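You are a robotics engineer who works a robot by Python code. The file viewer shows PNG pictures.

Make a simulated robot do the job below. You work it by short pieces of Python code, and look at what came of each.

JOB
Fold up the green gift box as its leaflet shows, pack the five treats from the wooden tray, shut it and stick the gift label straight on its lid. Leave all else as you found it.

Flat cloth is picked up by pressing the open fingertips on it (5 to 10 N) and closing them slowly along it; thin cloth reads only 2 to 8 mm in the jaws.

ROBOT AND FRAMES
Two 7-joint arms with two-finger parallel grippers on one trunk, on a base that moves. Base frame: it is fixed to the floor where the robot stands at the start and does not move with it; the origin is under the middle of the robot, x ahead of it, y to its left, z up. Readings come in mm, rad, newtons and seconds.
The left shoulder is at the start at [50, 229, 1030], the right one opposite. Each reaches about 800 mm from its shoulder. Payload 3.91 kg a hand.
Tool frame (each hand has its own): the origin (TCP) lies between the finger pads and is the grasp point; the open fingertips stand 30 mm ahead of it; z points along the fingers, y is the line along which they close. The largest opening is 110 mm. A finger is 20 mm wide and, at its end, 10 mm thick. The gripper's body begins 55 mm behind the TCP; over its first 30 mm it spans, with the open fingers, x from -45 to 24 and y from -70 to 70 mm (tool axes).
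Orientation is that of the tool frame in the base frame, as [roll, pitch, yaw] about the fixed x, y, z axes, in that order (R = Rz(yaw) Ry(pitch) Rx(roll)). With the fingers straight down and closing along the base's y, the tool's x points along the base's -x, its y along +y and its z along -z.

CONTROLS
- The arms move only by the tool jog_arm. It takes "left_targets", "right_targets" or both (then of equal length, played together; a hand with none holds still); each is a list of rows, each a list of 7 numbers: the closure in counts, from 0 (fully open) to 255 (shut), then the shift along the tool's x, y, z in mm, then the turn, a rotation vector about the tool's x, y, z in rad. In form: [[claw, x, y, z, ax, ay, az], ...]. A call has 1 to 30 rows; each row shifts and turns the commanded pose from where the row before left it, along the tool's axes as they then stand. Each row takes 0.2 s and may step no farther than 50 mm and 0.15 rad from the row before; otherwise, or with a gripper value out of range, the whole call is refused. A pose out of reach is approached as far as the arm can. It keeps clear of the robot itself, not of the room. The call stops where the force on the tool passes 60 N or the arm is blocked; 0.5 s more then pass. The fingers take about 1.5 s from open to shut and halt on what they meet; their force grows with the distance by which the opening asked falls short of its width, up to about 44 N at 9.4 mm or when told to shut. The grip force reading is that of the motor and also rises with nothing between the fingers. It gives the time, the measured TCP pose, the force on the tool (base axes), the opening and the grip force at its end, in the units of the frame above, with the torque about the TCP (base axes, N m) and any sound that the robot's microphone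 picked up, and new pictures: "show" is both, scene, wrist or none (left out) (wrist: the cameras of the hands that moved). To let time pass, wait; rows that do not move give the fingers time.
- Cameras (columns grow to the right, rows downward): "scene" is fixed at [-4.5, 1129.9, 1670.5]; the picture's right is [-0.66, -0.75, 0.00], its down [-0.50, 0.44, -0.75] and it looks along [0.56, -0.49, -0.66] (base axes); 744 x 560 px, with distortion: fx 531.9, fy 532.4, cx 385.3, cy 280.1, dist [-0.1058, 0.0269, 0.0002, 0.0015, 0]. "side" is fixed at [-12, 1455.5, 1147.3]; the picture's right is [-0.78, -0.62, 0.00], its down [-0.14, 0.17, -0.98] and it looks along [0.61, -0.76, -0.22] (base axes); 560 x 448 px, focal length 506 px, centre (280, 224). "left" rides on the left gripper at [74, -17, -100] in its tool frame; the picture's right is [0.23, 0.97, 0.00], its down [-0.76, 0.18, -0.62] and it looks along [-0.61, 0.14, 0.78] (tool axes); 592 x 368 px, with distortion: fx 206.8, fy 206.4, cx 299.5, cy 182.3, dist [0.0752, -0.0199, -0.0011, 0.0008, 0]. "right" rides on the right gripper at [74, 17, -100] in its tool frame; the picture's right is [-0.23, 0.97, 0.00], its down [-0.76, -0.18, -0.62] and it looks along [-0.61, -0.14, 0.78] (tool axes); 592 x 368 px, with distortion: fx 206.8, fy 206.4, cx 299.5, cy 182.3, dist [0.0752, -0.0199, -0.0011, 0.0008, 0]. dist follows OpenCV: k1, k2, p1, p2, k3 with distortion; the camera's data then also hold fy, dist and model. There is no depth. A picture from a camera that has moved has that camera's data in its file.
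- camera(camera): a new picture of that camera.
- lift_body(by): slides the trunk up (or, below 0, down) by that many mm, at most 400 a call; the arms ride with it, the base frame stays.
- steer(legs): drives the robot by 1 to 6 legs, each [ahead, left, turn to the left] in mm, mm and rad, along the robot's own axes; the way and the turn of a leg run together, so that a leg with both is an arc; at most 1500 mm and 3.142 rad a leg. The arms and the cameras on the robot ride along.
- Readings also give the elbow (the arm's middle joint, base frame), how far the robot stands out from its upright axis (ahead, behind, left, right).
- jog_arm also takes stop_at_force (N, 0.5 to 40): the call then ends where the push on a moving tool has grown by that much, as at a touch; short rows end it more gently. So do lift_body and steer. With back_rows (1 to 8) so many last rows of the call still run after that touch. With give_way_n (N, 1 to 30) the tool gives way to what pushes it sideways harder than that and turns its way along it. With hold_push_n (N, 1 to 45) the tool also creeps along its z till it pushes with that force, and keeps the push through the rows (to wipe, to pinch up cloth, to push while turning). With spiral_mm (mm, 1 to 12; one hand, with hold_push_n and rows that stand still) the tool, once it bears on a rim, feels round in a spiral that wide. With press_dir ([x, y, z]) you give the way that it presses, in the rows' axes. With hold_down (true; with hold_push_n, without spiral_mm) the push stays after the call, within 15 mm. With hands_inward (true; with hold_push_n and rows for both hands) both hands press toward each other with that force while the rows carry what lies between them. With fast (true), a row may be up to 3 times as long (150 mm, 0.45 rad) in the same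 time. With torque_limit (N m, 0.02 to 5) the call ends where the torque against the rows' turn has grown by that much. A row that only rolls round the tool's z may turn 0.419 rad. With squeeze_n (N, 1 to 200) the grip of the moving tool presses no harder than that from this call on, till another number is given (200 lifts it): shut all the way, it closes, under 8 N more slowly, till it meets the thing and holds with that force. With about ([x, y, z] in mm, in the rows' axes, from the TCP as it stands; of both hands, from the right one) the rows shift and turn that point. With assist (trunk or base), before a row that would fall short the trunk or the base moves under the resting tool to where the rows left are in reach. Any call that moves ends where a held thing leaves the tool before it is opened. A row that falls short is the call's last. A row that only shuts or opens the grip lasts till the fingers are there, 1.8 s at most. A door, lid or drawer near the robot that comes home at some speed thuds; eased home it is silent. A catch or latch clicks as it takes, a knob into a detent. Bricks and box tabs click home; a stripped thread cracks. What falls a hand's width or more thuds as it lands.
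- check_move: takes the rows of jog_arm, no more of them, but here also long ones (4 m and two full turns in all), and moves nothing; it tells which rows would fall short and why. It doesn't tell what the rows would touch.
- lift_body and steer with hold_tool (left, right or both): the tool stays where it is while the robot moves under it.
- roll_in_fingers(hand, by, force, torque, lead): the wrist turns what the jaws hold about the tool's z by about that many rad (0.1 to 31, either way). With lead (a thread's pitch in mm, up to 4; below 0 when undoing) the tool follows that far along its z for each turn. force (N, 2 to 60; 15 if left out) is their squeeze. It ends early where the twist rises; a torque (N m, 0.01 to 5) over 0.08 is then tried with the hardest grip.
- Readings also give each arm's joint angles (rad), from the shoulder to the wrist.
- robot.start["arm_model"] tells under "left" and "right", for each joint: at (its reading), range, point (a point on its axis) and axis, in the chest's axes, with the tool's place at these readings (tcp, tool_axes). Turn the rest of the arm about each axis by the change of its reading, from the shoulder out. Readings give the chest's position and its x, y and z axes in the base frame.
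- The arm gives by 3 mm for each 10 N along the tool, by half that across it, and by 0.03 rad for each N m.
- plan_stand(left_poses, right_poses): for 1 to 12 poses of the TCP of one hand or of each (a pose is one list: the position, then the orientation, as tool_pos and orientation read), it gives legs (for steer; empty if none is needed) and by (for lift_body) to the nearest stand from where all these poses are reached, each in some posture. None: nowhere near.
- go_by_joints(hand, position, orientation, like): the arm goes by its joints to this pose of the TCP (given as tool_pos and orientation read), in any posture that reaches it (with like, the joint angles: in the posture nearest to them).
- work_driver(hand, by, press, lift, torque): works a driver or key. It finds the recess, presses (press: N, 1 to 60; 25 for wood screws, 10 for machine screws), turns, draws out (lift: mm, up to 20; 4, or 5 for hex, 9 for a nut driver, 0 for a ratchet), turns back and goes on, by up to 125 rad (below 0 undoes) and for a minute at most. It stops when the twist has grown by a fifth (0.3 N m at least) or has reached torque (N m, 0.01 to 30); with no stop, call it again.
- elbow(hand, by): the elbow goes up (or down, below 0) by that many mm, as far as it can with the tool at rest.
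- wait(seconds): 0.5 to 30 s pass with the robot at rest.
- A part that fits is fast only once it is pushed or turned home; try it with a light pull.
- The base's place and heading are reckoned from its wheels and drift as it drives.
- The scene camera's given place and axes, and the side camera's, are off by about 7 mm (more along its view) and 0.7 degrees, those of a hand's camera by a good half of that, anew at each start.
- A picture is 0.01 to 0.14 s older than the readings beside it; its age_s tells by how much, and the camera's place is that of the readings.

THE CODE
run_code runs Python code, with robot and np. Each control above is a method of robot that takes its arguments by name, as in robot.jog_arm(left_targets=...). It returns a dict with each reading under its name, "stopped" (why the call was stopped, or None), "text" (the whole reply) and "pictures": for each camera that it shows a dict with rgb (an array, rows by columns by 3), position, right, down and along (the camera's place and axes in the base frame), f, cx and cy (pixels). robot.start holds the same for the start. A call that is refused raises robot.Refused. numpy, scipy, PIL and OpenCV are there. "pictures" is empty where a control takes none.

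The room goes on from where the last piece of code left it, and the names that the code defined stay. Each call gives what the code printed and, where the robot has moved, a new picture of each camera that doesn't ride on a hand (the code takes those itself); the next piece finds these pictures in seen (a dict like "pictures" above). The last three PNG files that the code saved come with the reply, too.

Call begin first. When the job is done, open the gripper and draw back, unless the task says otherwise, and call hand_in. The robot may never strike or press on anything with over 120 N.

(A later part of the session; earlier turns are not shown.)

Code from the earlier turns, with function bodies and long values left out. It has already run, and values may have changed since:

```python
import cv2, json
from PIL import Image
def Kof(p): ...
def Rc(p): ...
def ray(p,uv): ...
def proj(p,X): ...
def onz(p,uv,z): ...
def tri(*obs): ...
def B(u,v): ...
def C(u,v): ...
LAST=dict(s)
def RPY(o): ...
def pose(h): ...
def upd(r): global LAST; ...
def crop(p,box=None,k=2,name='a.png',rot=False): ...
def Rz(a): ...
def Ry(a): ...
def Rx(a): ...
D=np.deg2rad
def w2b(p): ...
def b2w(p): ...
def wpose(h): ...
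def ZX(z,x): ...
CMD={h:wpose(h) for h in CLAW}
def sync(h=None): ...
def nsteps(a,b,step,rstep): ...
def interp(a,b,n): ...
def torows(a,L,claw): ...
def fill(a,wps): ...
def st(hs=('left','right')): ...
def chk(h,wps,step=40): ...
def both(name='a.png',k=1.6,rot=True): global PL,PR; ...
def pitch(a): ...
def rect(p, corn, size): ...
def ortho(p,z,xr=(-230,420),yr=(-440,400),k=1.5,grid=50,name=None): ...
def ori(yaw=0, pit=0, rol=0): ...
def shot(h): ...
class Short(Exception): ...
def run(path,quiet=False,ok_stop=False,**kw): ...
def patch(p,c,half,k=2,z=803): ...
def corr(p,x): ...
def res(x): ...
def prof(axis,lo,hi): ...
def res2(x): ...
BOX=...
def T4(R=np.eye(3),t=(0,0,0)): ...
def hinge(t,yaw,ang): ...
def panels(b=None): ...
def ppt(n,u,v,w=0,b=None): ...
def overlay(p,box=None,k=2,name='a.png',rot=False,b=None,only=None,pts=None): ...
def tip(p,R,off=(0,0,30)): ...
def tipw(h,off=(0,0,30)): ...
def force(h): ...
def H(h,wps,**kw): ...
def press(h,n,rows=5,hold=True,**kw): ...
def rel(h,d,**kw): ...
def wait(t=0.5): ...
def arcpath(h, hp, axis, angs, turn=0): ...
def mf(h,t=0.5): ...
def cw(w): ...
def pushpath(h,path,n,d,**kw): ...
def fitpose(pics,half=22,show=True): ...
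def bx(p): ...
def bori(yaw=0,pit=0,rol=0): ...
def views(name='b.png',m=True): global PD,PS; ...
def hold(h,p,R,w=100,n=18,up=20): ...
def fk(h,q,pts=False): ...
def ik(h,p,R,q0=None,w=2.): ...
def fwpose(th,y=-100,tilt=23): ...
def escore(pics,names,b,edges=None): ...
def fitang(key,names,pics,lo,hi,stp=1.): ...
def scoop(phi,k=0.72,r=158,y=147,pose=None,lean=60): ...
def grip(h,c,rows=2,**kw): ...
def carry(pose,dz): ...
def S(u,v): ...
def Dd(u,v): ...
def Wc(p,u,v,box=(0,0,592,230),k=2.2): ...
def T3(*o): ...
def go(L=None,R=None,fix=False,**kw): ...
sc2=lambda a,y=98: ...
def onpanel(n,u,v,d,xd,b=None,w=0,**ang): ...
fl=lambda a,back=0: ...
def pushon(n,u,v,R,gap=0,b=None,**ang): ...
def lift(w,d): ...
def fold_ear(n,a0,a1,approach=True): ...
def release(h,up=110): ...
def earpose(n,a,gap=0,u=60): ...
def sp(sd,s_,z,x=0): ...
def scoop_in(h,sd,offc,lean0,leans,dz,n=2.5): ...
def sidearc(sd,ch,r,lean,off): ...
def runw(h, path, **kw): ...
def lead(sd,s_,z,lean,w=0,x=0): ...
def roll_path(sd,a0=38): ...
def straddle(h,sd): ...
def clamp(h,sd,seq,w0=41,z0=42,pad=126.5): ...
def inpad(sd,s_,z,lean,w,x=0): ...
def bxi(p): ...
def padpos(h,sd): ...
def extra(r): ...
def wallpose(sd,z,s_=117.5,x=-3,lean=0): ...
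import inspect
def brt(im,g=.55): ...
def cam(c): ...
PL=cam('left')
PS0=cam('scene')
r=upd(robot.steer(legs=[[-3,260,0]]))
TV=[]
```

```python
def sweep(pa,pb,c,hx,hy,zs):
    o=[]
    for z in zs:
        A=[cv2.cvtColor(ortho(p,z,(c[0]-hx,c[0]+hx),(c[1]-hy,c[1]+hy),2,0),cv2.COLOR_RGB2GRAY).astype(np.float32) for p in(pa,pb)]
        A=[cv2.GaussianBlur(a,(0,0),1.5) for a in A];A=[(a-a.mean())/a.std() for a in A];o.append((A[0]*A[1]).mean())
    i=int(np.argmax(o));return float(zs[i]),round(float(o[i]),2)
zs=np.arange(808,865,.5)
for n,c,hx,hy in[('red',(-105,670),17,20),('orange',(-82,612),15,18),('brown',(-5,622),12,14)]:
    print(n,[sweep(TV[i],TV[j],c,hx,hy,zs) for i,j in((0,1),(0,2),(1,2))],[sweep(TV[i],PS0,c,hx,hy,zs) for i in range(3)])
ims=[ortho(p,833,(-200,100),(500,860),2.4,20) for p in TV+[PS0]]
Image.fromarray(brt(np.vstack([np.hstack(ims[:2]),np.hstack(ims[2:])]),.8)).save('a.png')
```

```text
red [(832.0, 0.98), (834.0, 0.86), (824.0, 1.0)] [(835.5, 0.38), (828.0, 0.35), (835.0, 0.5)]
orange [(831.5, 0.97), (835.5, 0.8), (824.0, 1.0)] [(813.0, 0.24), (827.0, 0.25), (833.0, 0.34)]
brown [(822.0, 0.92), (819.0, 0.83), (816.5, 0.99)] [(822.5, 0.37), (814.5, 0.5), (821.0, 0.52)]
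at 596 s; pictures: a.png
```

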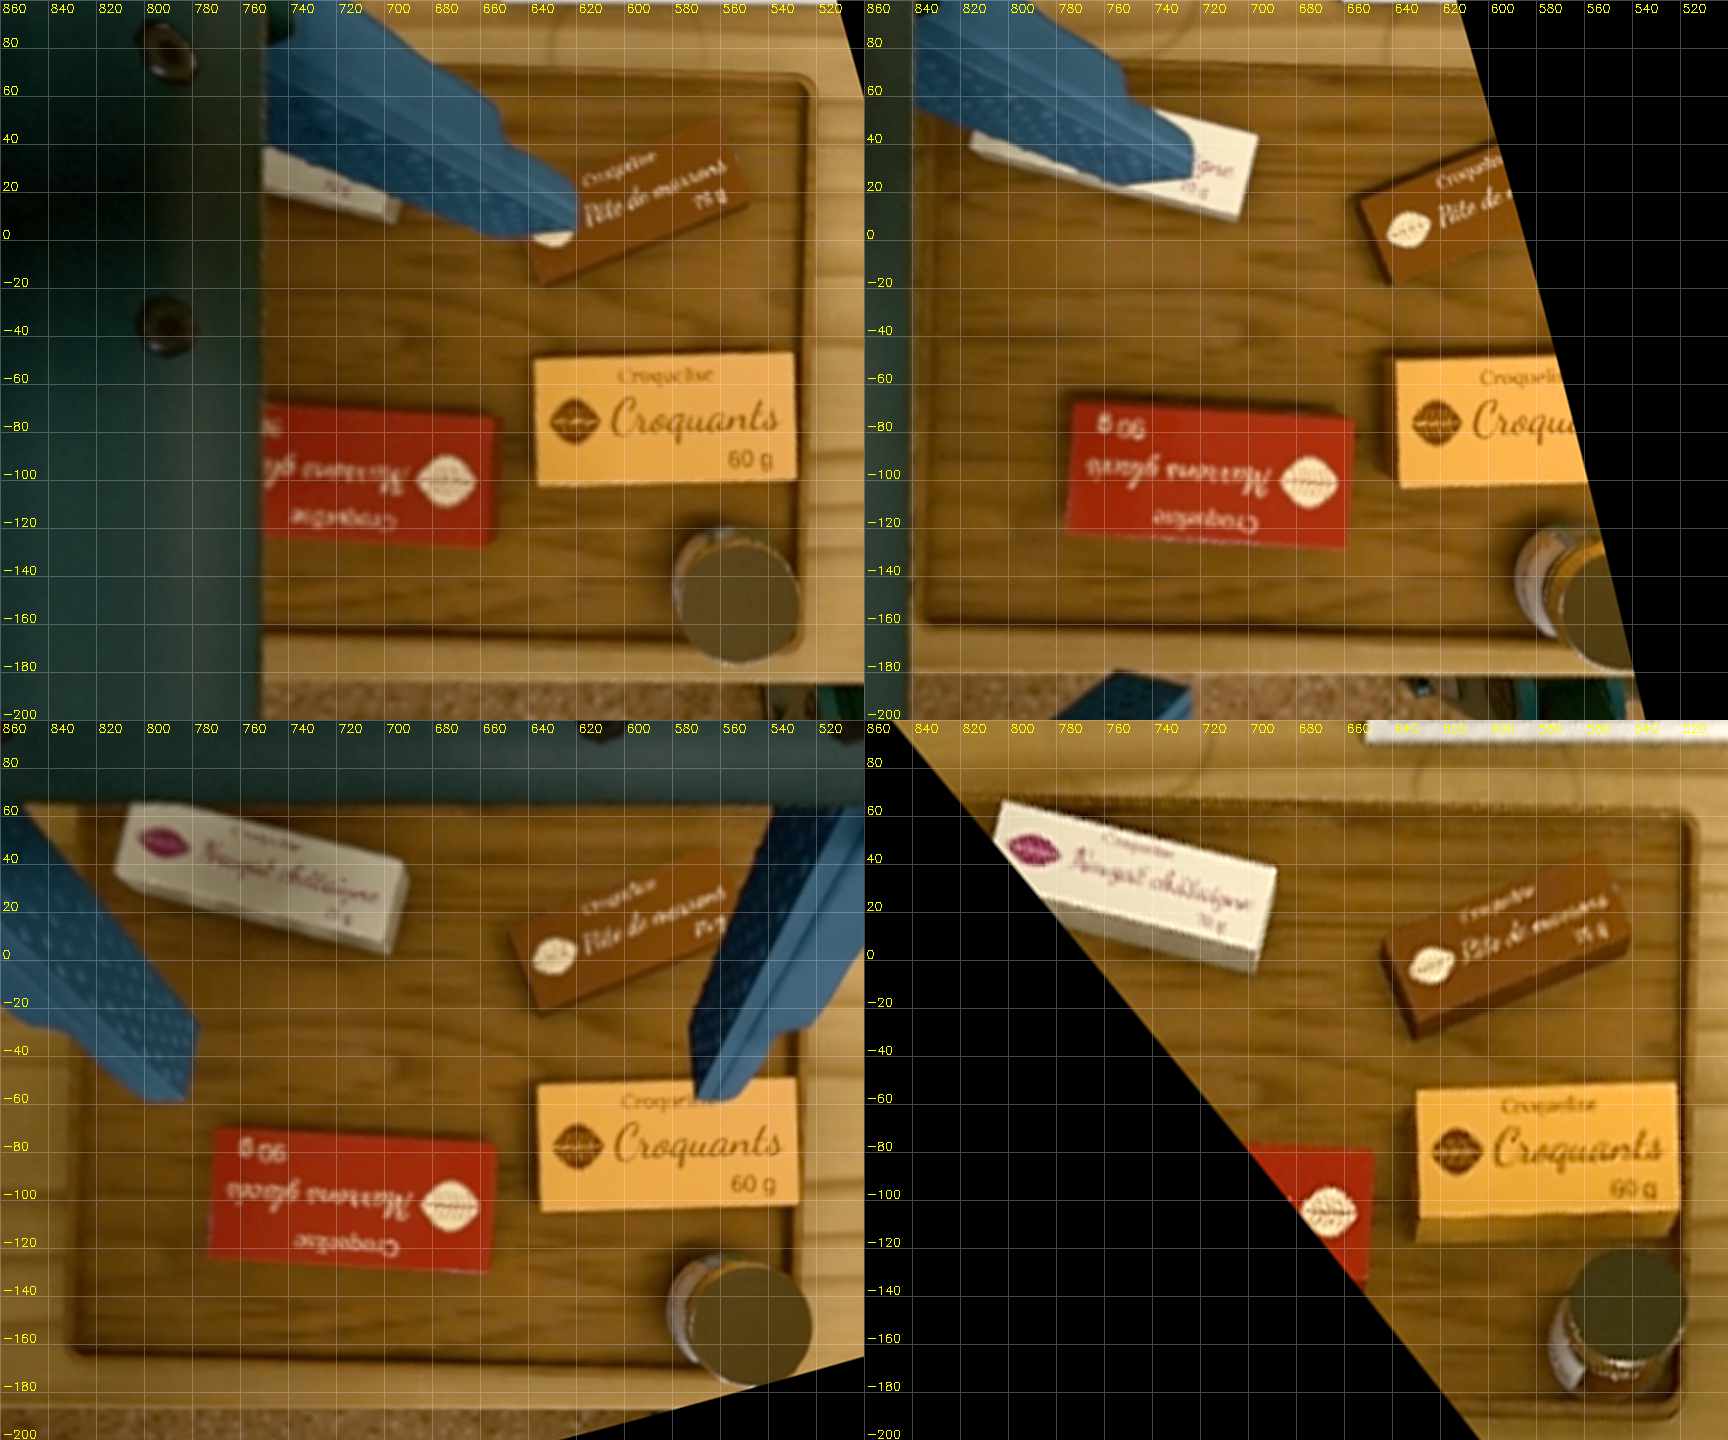

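```python
TR={'red':dict(c=[-99,716],a=87.1,l=117,w=54,z=832),'orange':dict(c=[-75,582.5],a=91.2,l=108,w=53,z=833),'brown':dict(c=[17,601],a=110.5,l=100,w=38,z=820),'white':dict(c=[41,752],a=75.5,l=118,w=33,z=826),'jar':dict(c=[-146,558],a=90,l=48,w=48,z=852)}
def rectpts(t):
    Q=Rz(D(t['a']))[:2,:2];q=np.array([(1,1),(1,-1),(-1,-1),(-1,1),(1,1)])*[t['l']/2,t['w']/2]
    return q@Q.T+t['c']
def showrect(p,t,name='a.png',half=85,k=5):
    c=t['c'];xr=(c[0]-half,c[0]+half);yr=(c[1]-half,c[1]+half)
    im=brt(ortho(p,t['z'],xr,yr,k,20),.8).copy()
    q=rectpts(t);uv=np.c_[(yr[1]-q[:,1])*k,(xr[1]-q[:,0])*k]
    cv2.polylines(im,[np.round(uv).astype(np.int32)],False,(0,255,255),1)
    if name: Image.fromarray(im).save(name)
    return im
def grasp_xy(n,off=0):
    t=TR[n];return np.array(t['c'])+off*np.array([np.cos(D(t['a'])),np.sin(D(t['a']))])
def hover(n,off=0,up=40,cl=8):
    t=TR[n];g=grasp_xy(n,off);R=ori(t['a'])
    go(L=[(np.array([*g,max(t['z']+up+30,960)]),R),(np.array([*g,t['z']+up+30]),R)],cl=cw(t['w']+2*cl),fix=True,quiet=True);wait(.5);st(['left'])
    return cam('left')
PL=hover('red',-5,up=60)
showrect(PL,TR['red'])
go(R=[(np.array([-130,120,1040.]),ori(50,0,0))]);wait(.5)
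PR=cam('right');overlay(PR,None,2,'b.png',rot=True)
```

```text
l p=[-99.1 711.8 921.9] err=[ 0.2  0.8 -0.1] 0.3deg z=[-0.0, -0.0, -1.0] F=[ 0.2 -0.5  0.2] w=69.9 g=0.0 elb=[-381.9  788.3 1161.5]
r p=[-130.6  120.1 1039.1] err=[-0.6  0.1 -0.9] 0.2deg z=[0.0, -0.0, -1.0] F=[-0.6 -0.4  0.2] w=29.8 g=0.0 elb=[-217.2 -161.8 1164.7]
at 603 s; pictures: scene, side, a.png, b.png
```

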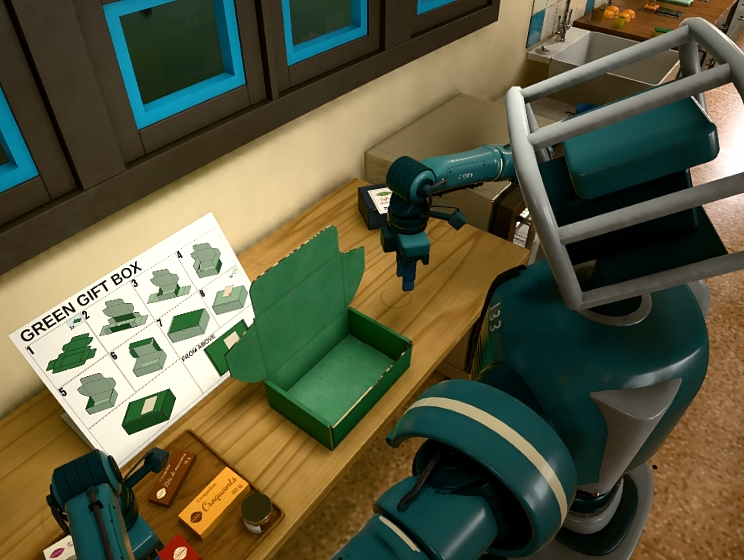

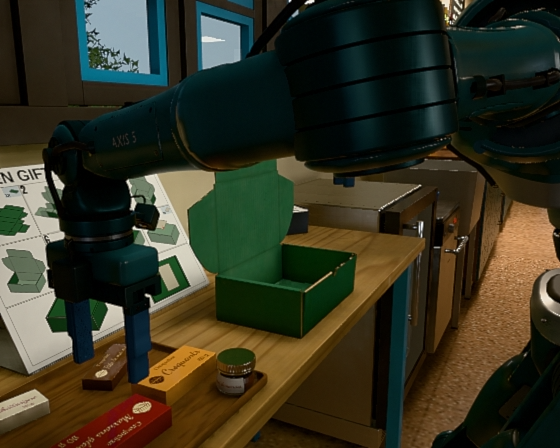

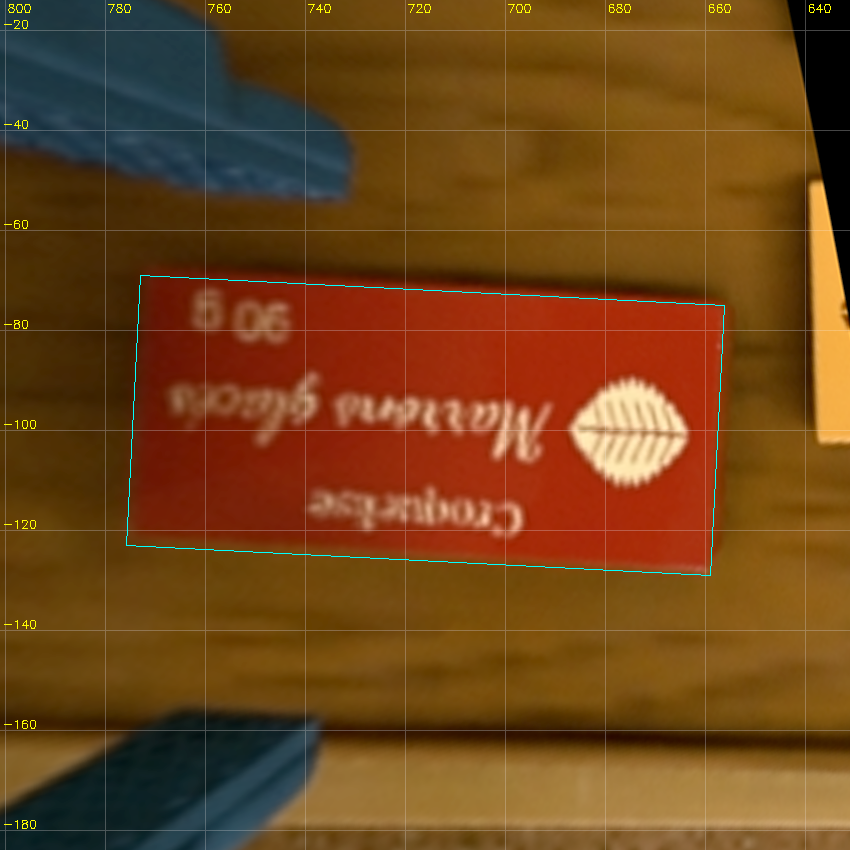

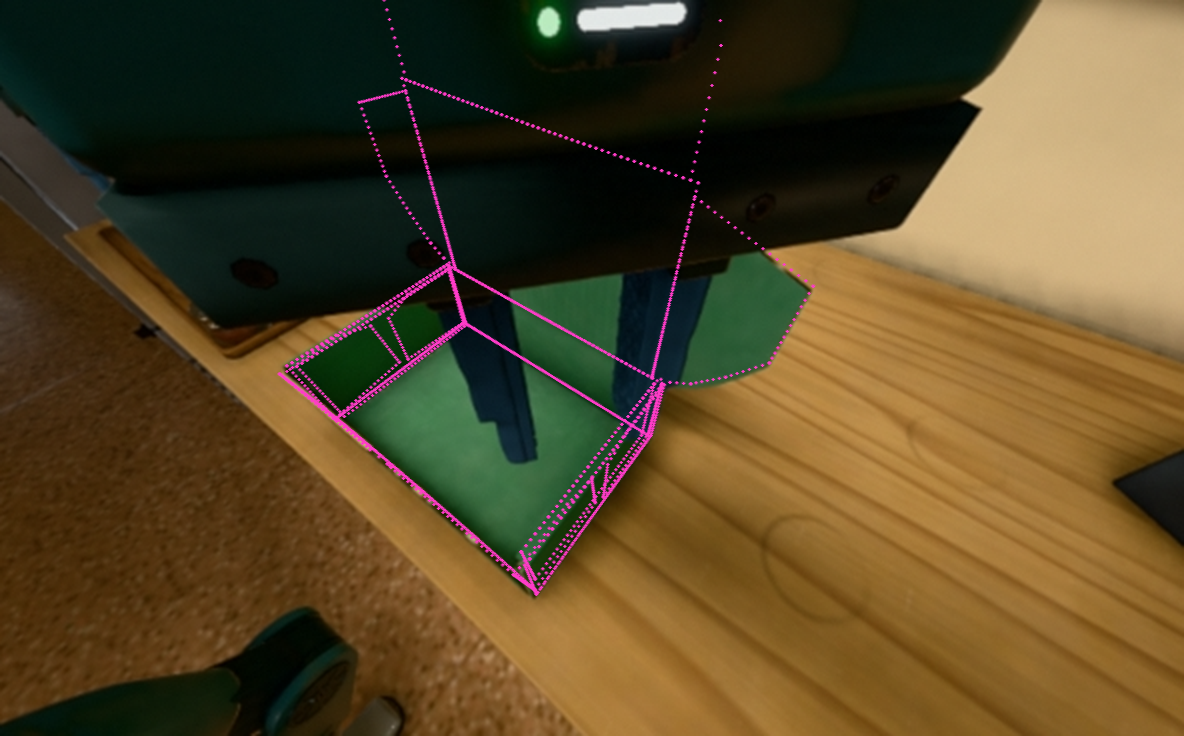

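```python
go(R=[(np.array([-130,0,1020.]),ori(50,10,0))],cr=0,quiet=True)
HELD={}
def pick(n,off,ztip,sq=14):
    t=TR[n];g=grasp_xy(n,off);R=ori(t['a'])
    go(L=[(np.array([*g,t['z']+8+30]),R)],fix=True,quiet=True)
    r=go(L=[(np.array([*g,ztip+30]),R)],step=6,stop_at_force=6)
    if r['stopped']: raise Short('touch')
    grip('left',255,6,squeeze_n=sq)
    HELD[n]=dict(z=wpose('left')[0][2],off=off,w=LAST['left_width'])
    rel('left',[0,0,15],step=5,quiet=True);rel('left',[0,0,60],step=20)
    print('weight',mf('left'),LAST['left_torque'])
pick('red',-5,814)
PL=cam('left');overlay(PL,None,2,'a.png',only=[],rot=True)
```

```text
l p=[-100.2  711.4  845. ] err=[-1.   0.4  1. ] 0.4deg z=[0.0, 0.0, -1.0] F=[-0.4  0.4  0.3] w=69.9 g=0.1 elb=[-373.2  782.3 1141.9]
l p=[-100.3  711.3  845. ] err=[-1.   0.3  1. ] 0.4deg z=[0.0, 0.0, -1.0] F=[0.4 0.6 0.5] w=55.7 g=11.8 elb=[-373.2  782.3 1141.9]
l p=[-100.6  710.8  919.7] err=[-1.3 -0.2  0.7] 0.0deg z=[0.01, 0.0, -1.0] F=[-0.6 -0.1 -1.2] w=55.7 g=11.8 elb=[-386.4  785.9 1162.7]
weight [-0.2  0.1 -1. ] [0.0, 0.0, 0.0]
at 613 s; pictures: scene, side, a.png
```

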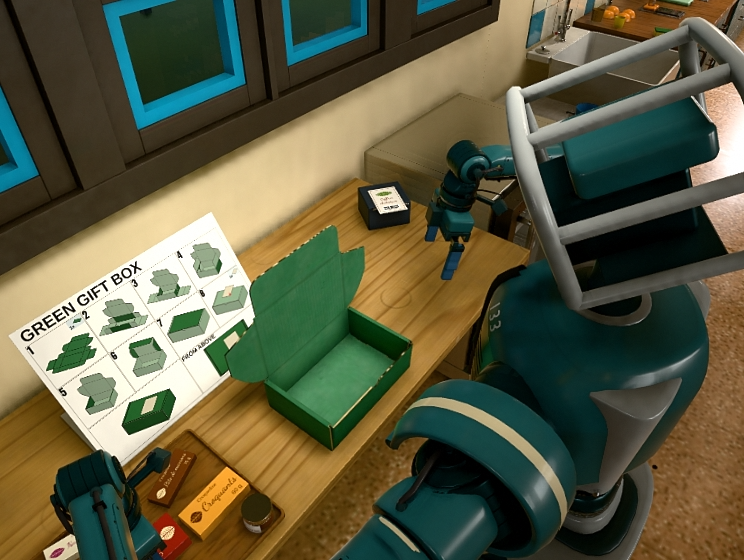

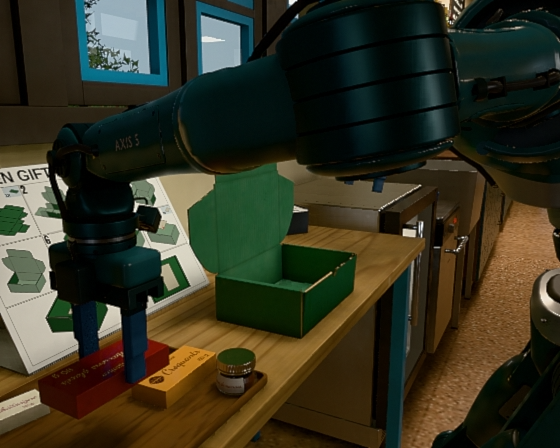

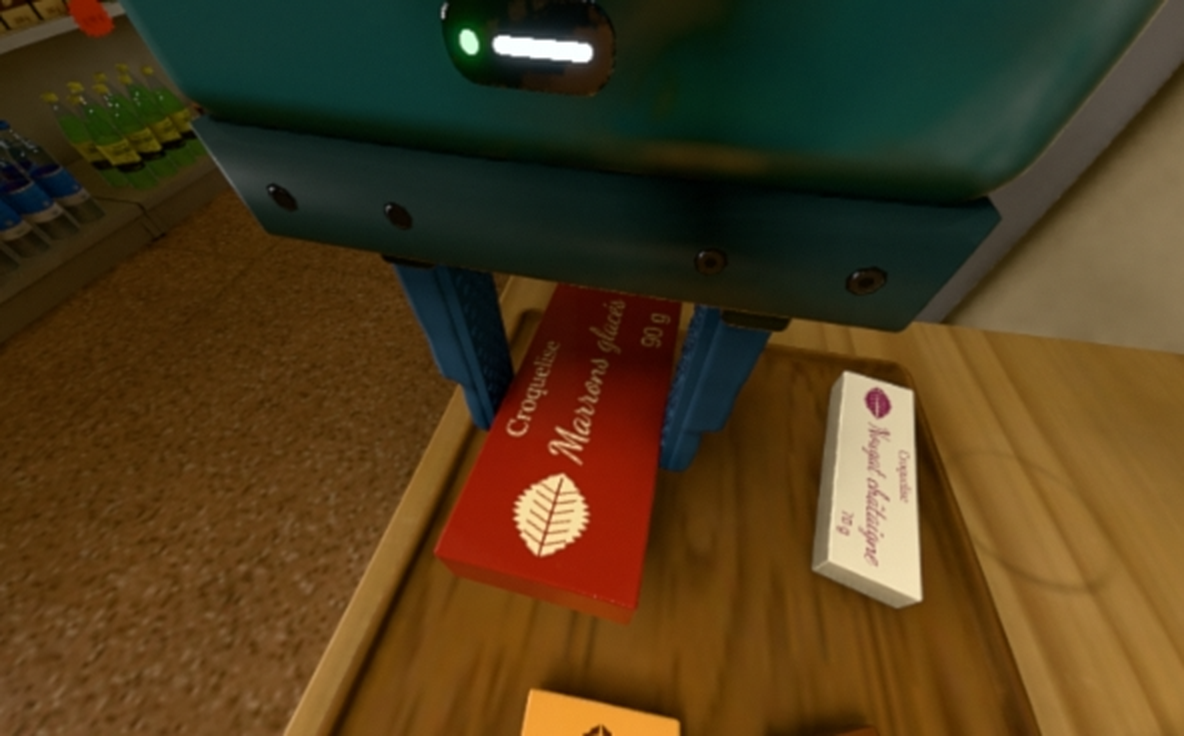

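```python
def over(bxy,yaw=0,z=975):
    p=bx([bxy[0],bxy[1],z]);p0,R0=CMD['left']
    go(L=[np.array([p0[0],p0[1],z]),(np.array([-115,570,z]),bori(yaw)),np.array([-115,p[1],z]),p],fix=True,quiet=True);wait(.5);st(['left'])
    return cam('left')
PL=over((-2,-56));PR=cam('right')
Image.fromarray(np.vstack([overlay(p,None,2,None,rot=True,only=['base','F','Bk','iL','iR','tL','tR','lid']) for p in(PL,PR)])).save('a.png')
```

```text
>> left hand out of reach, approached as far as the arm can: row 4 (row 4: joint 5, 6 at its end (1 is at the shoulder); short by 8.0 mm and 0.0 rad)
l p=[-100.2  202.7 1387.3] err=[0. 0. 0.] 0.0deg z=[0.0, 0.0, -1.0] F=[ 0.4  0.2 -1. ] w=55.7 g=11.8 elb=[-286.1  382.1 1431.4]
Traceback (most recent call last):
  File "code94", line 3, in over
    go(L=[np.array([p0[0],p0[1],z]),(np.array([-115,570,z]),bori(yaw)),np.array([-115,p[1],z]),p],fix=True,quiet=True);wait(.5);st(['left'])
    ~~^^^^^^^^^^^^^^^^^^^^^^^^^^^^^^^^^^^^^^^^^^^^^^^^^^^^^^^^^^^^^^^^^^^^^^^^^^^^^^^^^^^^^^^^^^^^^^^^^^^^^^^^^^^^^^^^
  File "code40", line 8, in go
    r=_go(L=L,R=R,**kw)
  File "code12", line 38, in go
    return run(path,**kw)
  File "code12", line 21, in run
    st(list(path)); raise Short(r['stopped'] or 'reach')
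                    ^^^^^^^^^^^^^^^^^^^^^^^^^^^^^^^^^^^^
Short: reach
at 621 s; pictures: scene, side
```

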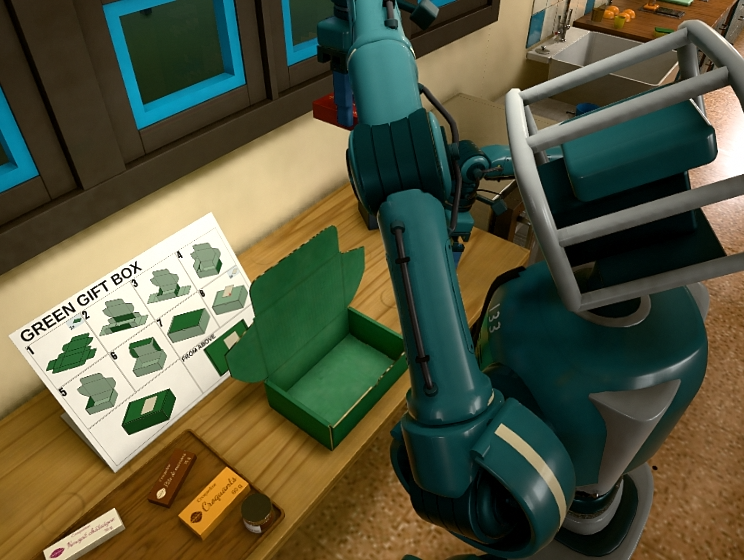

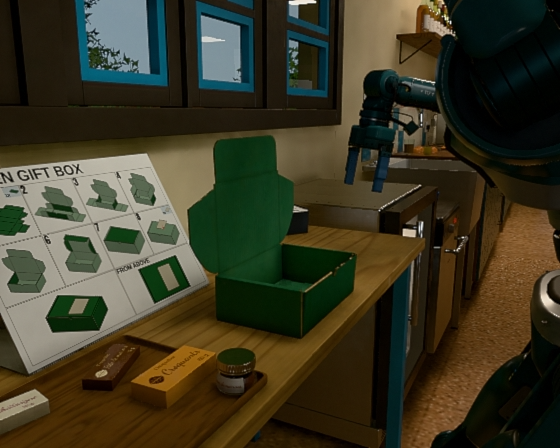

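```python
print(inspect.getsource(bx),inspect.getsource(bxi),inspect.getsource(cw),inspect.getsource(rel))
def bxy_(x,y,z): p=bx([x,y,0]);p[2]=z;return p
def over(bxy,yaw=0,z=975):
    p=bxy_(*bxy,z);p0,R0=CMD['left']
    go(L=[np.array([p0[0],p0[1],z]),(np.array([-115,570,z]),bori(yaw)),np.array([-115,p[1],z]),p],fix=True,quiet=True);wait(.5);st(['left'])
    return cam('left')
p=bxy_(-2,-56,975);print(p)
go(L=[(np.array([-125,204,1300.]),bori(0)),np.array([-125,204,975.]),p],fix=True);wait(.5)
PL=cam('left');PR=cam('right')
Image.fromarray(np.vstack([overlay(p,None,2,None,rot=True,only=['base','F','Bk','iL','iR','tL','tR','lid']) for p in(PL,PR)])).save('a.png')
```

```text
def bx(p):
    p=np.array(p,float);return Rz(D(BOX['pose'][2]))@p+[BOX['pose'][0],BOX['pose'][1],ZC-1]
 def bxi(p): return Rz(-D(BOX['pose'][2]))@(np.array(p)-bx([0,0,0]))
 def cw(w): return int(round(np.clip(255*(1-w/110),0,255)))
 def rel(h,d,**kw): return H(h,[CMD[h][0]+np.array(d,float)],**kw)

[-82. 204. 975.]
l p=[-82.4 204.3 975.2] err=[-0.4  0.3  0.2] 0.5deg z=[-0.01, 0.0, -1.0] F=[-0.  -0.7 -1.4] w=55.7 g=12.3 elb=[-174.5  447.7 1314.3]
at 625 s; pictures: scene, side, a.png
```

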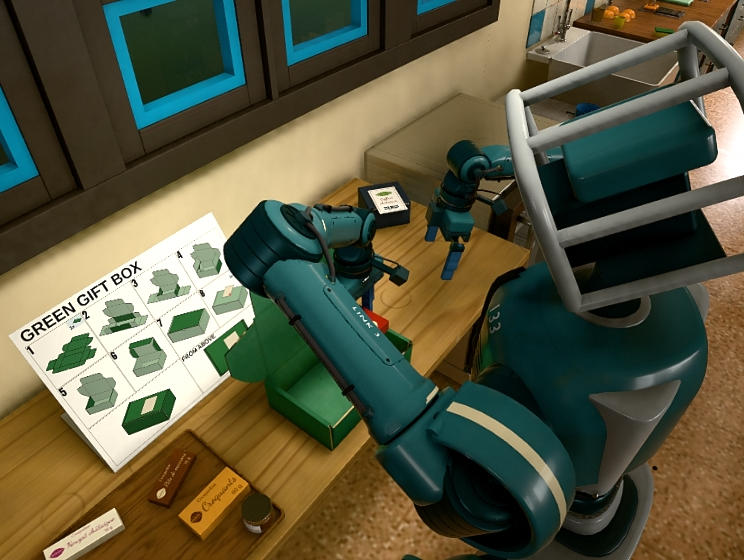

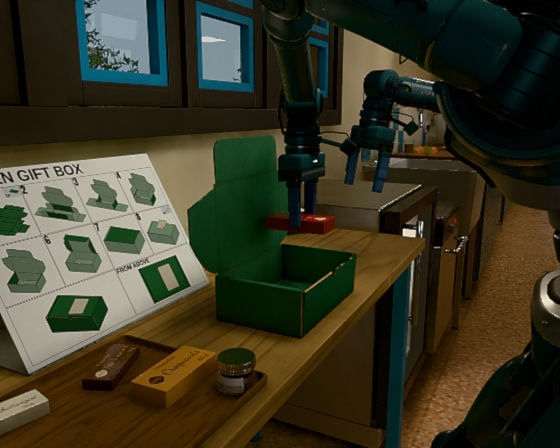

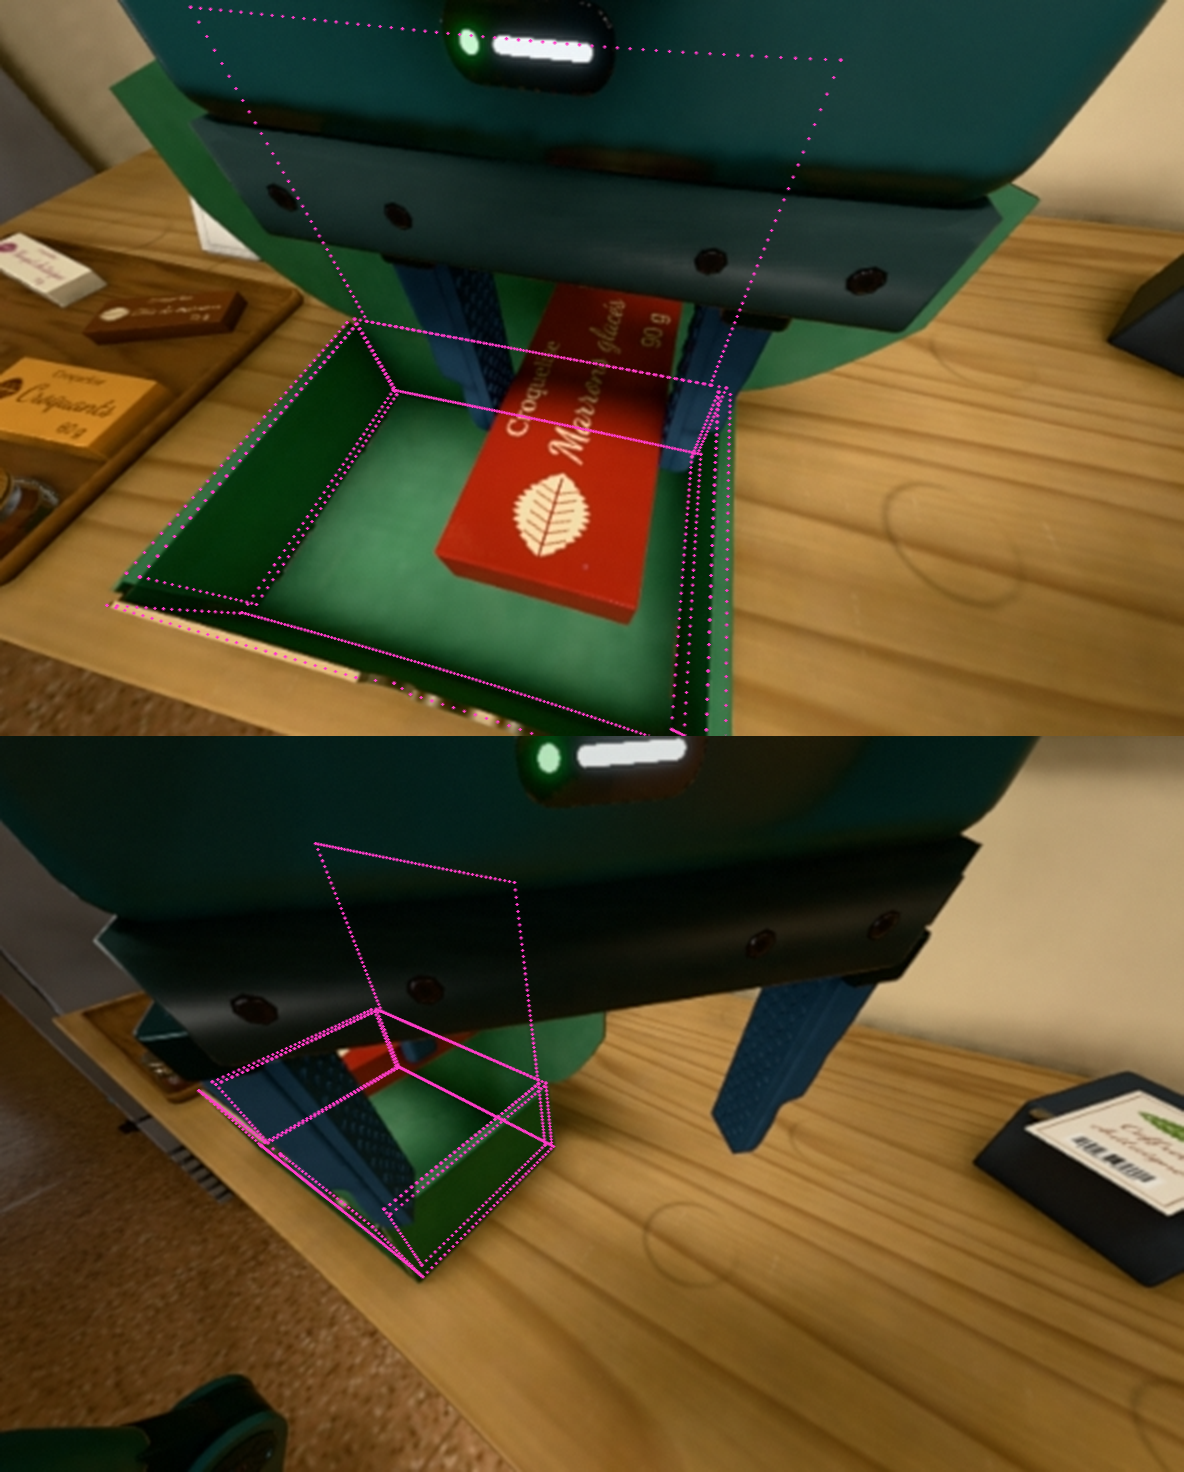

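```python
def place(n,bxy,zend,yaw=0,opn=7,up=975,slow=14):
    R=bori(yaw)
    go(L=[(bxy_(*bxy,zend+slow),R)],step=12,stop_at_force=6,quiet=True)
    if LAST['stopped']: st(['left']);raise Short('early touch')
    go(L=[(bxy_(*bxy,zend+slow),R)],fix=True,quiet=True)
    r=go(L=[(bxy_(*bxy,zend-8),R)],step=2,stop_at_force=2.5)
    if not r['stopped']: raise Short('no touch')
    print('down at',bxi(wpose('left')[0]),'picked at z',HELD[n]['z'])
    grip('left',cw(HELD[n]['w']+opn),4)
    p=CMD['left'][0];go(L=[p+[0,0,30]],step=8,quiet=True);go(L=[np.array([p[0]-10,p[1],up])],step=25)
place('red',(-2,-59),842)
PL=cam('left');overlay(PL,None,2,'a.png',rot=True,only=['base','F','Bk','iL','iR','tL','tR'])
```

```text
>> stopped in row 7 (left hand): touch
l p=[-81.3 201.5 843.8] err=[0. 0. 0.] 0.0deg z=[-0.0, -0.0, -1.0] F=[-0.2  0.6  0.7] w=55.7 g=12.0 elb=[-145.1  444.1 1201.8]
down at [ -1.3 -58.5  41.8] picked at z 845.0
l p=[-81.3 201.5 843.8] err=[0. 0. 0.] 0.0deg z=[-0.0, -0.0, -1.0] F=[0.9 0.  0.1] w=62.8 g=0.0 elb=[-145.1  444.1 1201.8]
l p=[-91.4 198.9 975.7] err=[-0.1 -2.6  0.7] 0.1deg z=[-0.0, -0.0, -1.0] F=[ 0.2 -0.5 -0.4] w=62.8 g=0.1 elb=[-158.8  469.6 1282. ]
at 636 s; pictures: scene, side, a.png
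```

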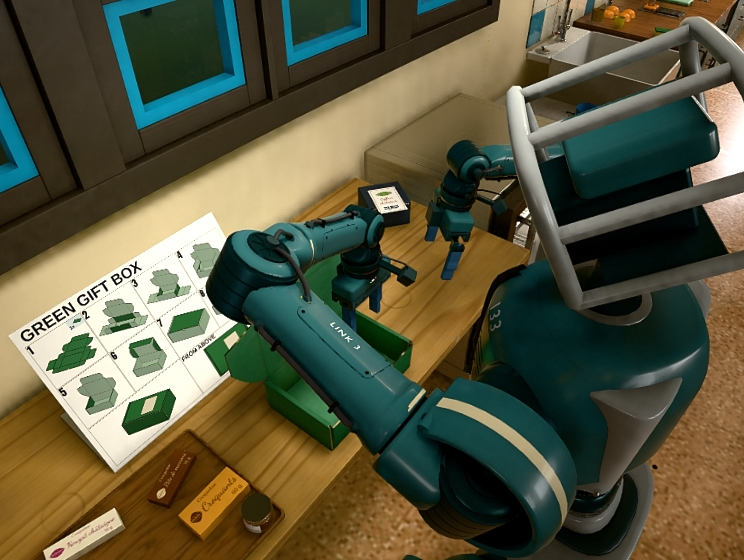

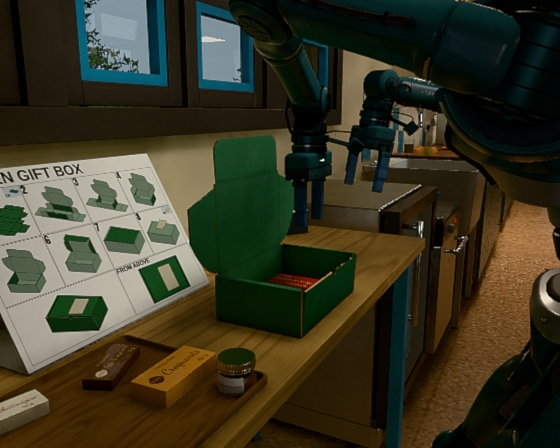

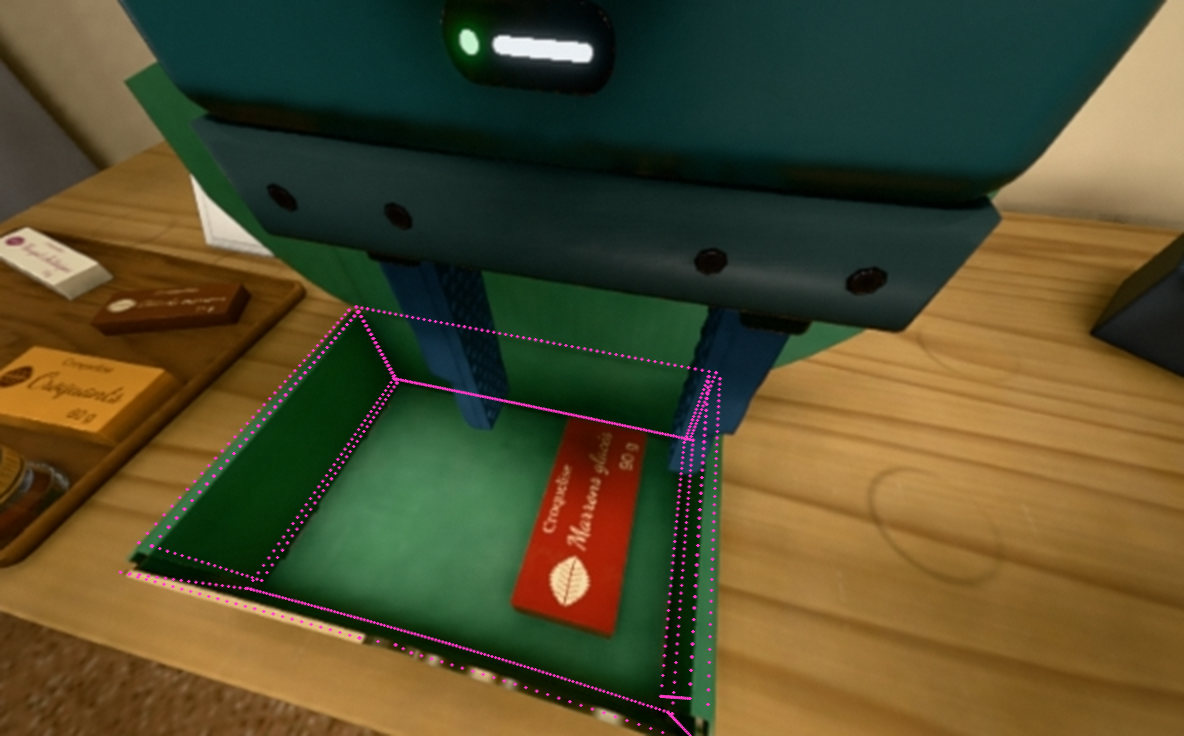

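```python
def back(z=975):
    p0,R0=CMD['left'];go(L=[np.array([-115,p0[1],z]),np.array([-115,570,z])],quiet=True)
back()
PL=hover('orange',5,up=60,cl=6.5)
a=showrect(PL,TR['orange'],None,half=110,k=4);b=showrect(PL,TR['jar'],None,half=110,k=4)
Image.fromarray(np.hstack([a,b])).save('a.png')
```

```text
l p=[-75.  587.8 923.3] err=[0.1 0.3 0.3] 0.2deg z=[0.0, 0.0, -1.0] F=[ 1.5  0.1 -0.9] w=65.5 g=0.0 elb=[-300.8  758.4 1219.7]
at 643 s; pictures: scene, side, a.png
```

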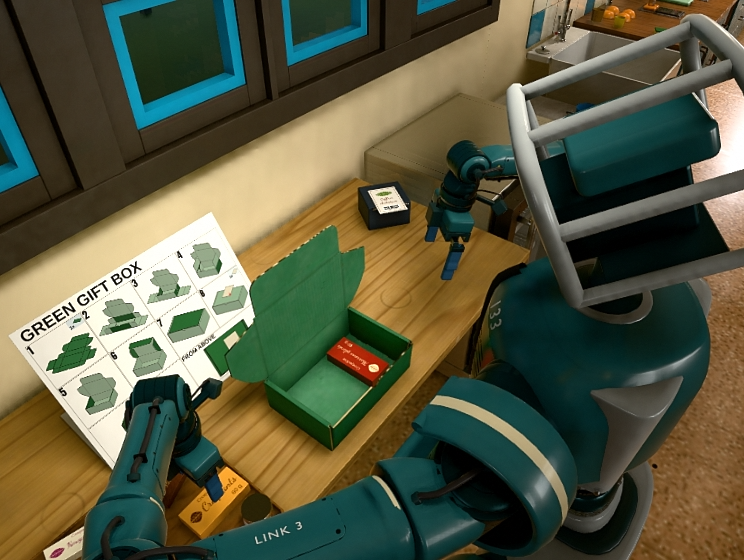

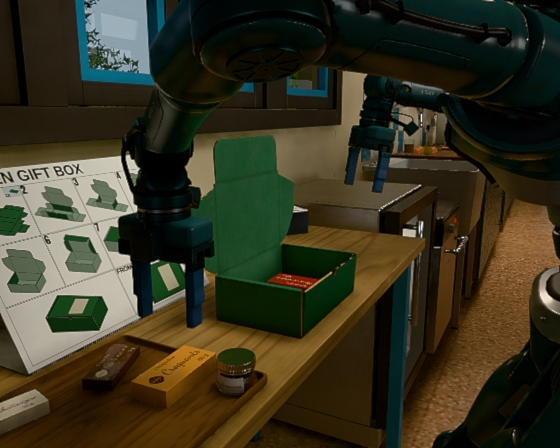

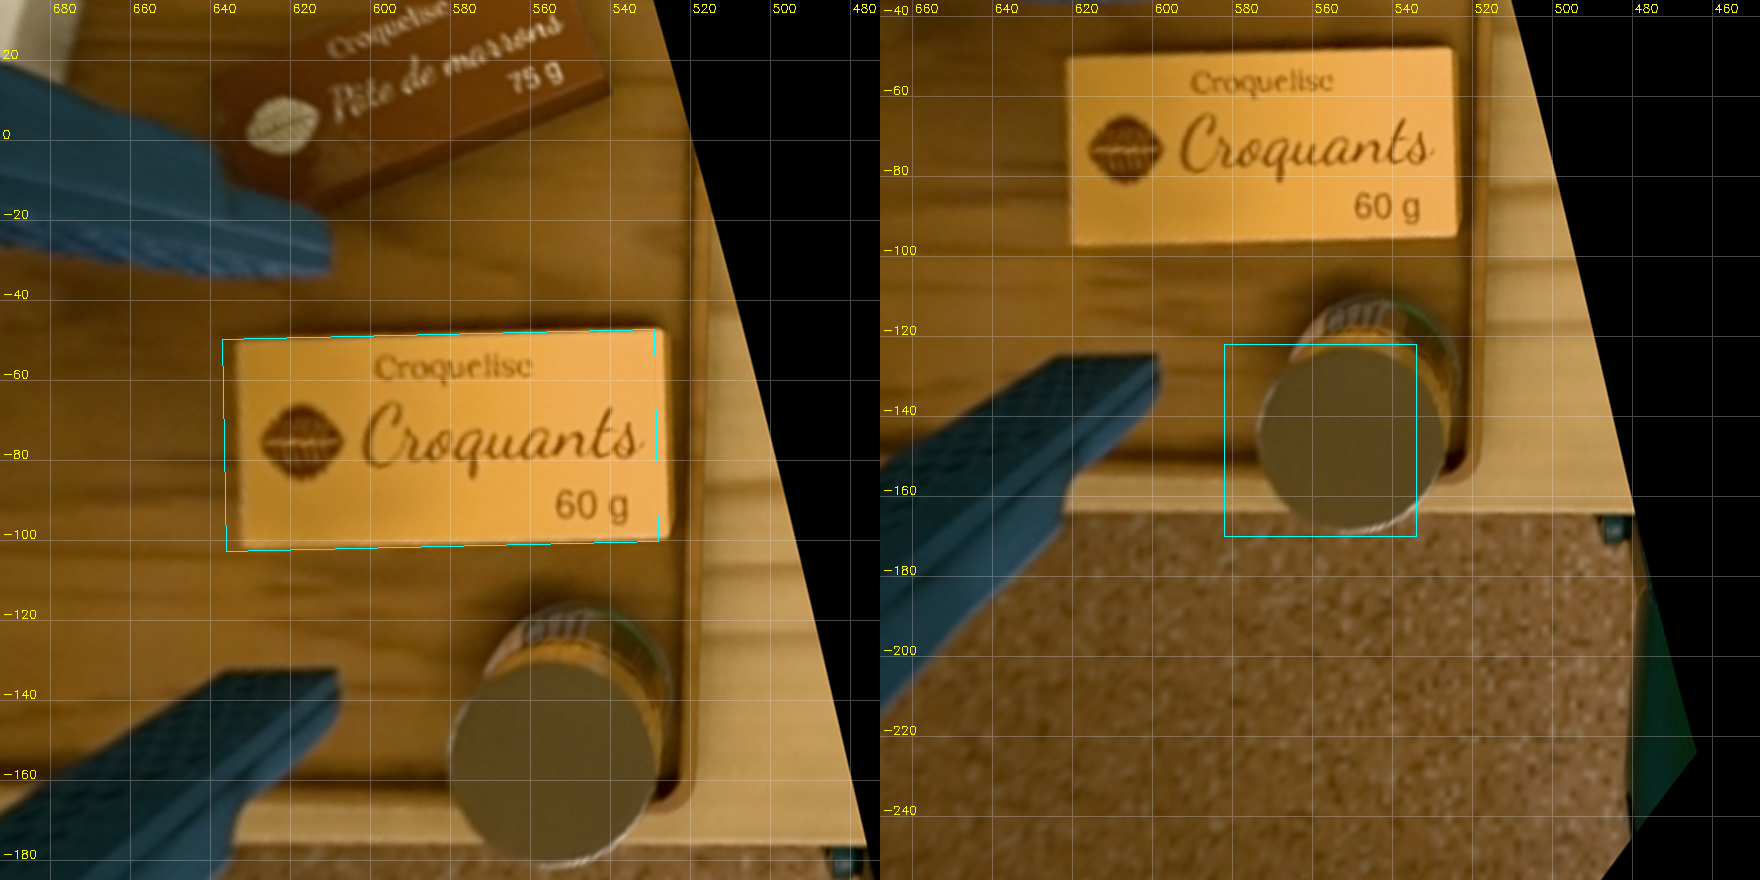

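```python
TR['orange']['c']=[-75,580];TR['jar']['c']=[-146,553]
pick('orange',6,816)
PL=over((0,15));overlay(PL,None,2,'b.png',rot=True,only=['base','F','Bk','iL','iR','tL','tR'])
place('orange',(0,15),HELD['orange']['z']-1.2)
PL=cam('left');overlay(PL,None,2,'a.png',rot=True,only=['base','F','Bk','iL','iR','tL','tR'])
```

```text
l p=[-75.5 585.1 845.7] err=[-0.4 -0.9 -0.3] 0.6deg z=[0.0, -0.0, -1.0] F=[-0.3 -0.3  0.3] w=65.5 g=0.0 elb=[-281.3  744.6 1185.9]
l p=[-75.2 585.6 845.5] err=[-0.1 -0.4 -0.5] 0.7deg z=[0.0, -0.0, -1.0] F=[-0.3 -0.5 -0.4] w=53.1 g=11.9 elb=[-281.3  744.6 1185.9]
l p=[-73.5 585.5 920.4] err=[ 1.6 -0.5 -0.6] 0.6deg z=[0.0, -0.0, -1.0] F=[ 0.2  0.4 -0.5] w=53.1 g=11.4 elb=[-299.1  759.  1209.1]
weight [ 0.2 -0.1 -1.1] [0.0, 0.02, 0.0]
l p=[-80.7 275.4 975.2] err=[-0.7  0.4  0.2] 0.3deg z=[-0.0, -0.0, -1.0] F=[-0.1  0.2 -1.1] w=53.1 g=11.9 elb=[-153.8  558.4 1242.1]
  >> stopped in row 10 (left hand): touch
l p=[-78.6 275.3 845.4] err=[0. 0. 0.] 0.0deg z=[0.0, -0.0, -1.0] F=[-0.4  0.1 -1. ] w=53.1 g=11.7 elb=[-144.4  533.1 1169.4]
down at [ 1.4 15.3 43.4] picked at z 845.5
l p=[-78.6 275.3 845.4] err=[0. 0. 0.] 0.0deg z=[0.0, -0.0, -1.0] F=[-0.1 -0.7  0.2] w=59.8 g=0.0 elb=[-144.4  533.1 1169.4]
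l p=[-88.6 273.7 974.5] err=[ 0.  -1.6 -0.5] 0.0deg z=[0.0, -0.0, -1.0] F=[0.2 0.7 0.2] w=59.8 g=0.0 elb=[-153.3  558.7 1239.5]
at 668 s; pictures: scene, side, b.png, a.png
```

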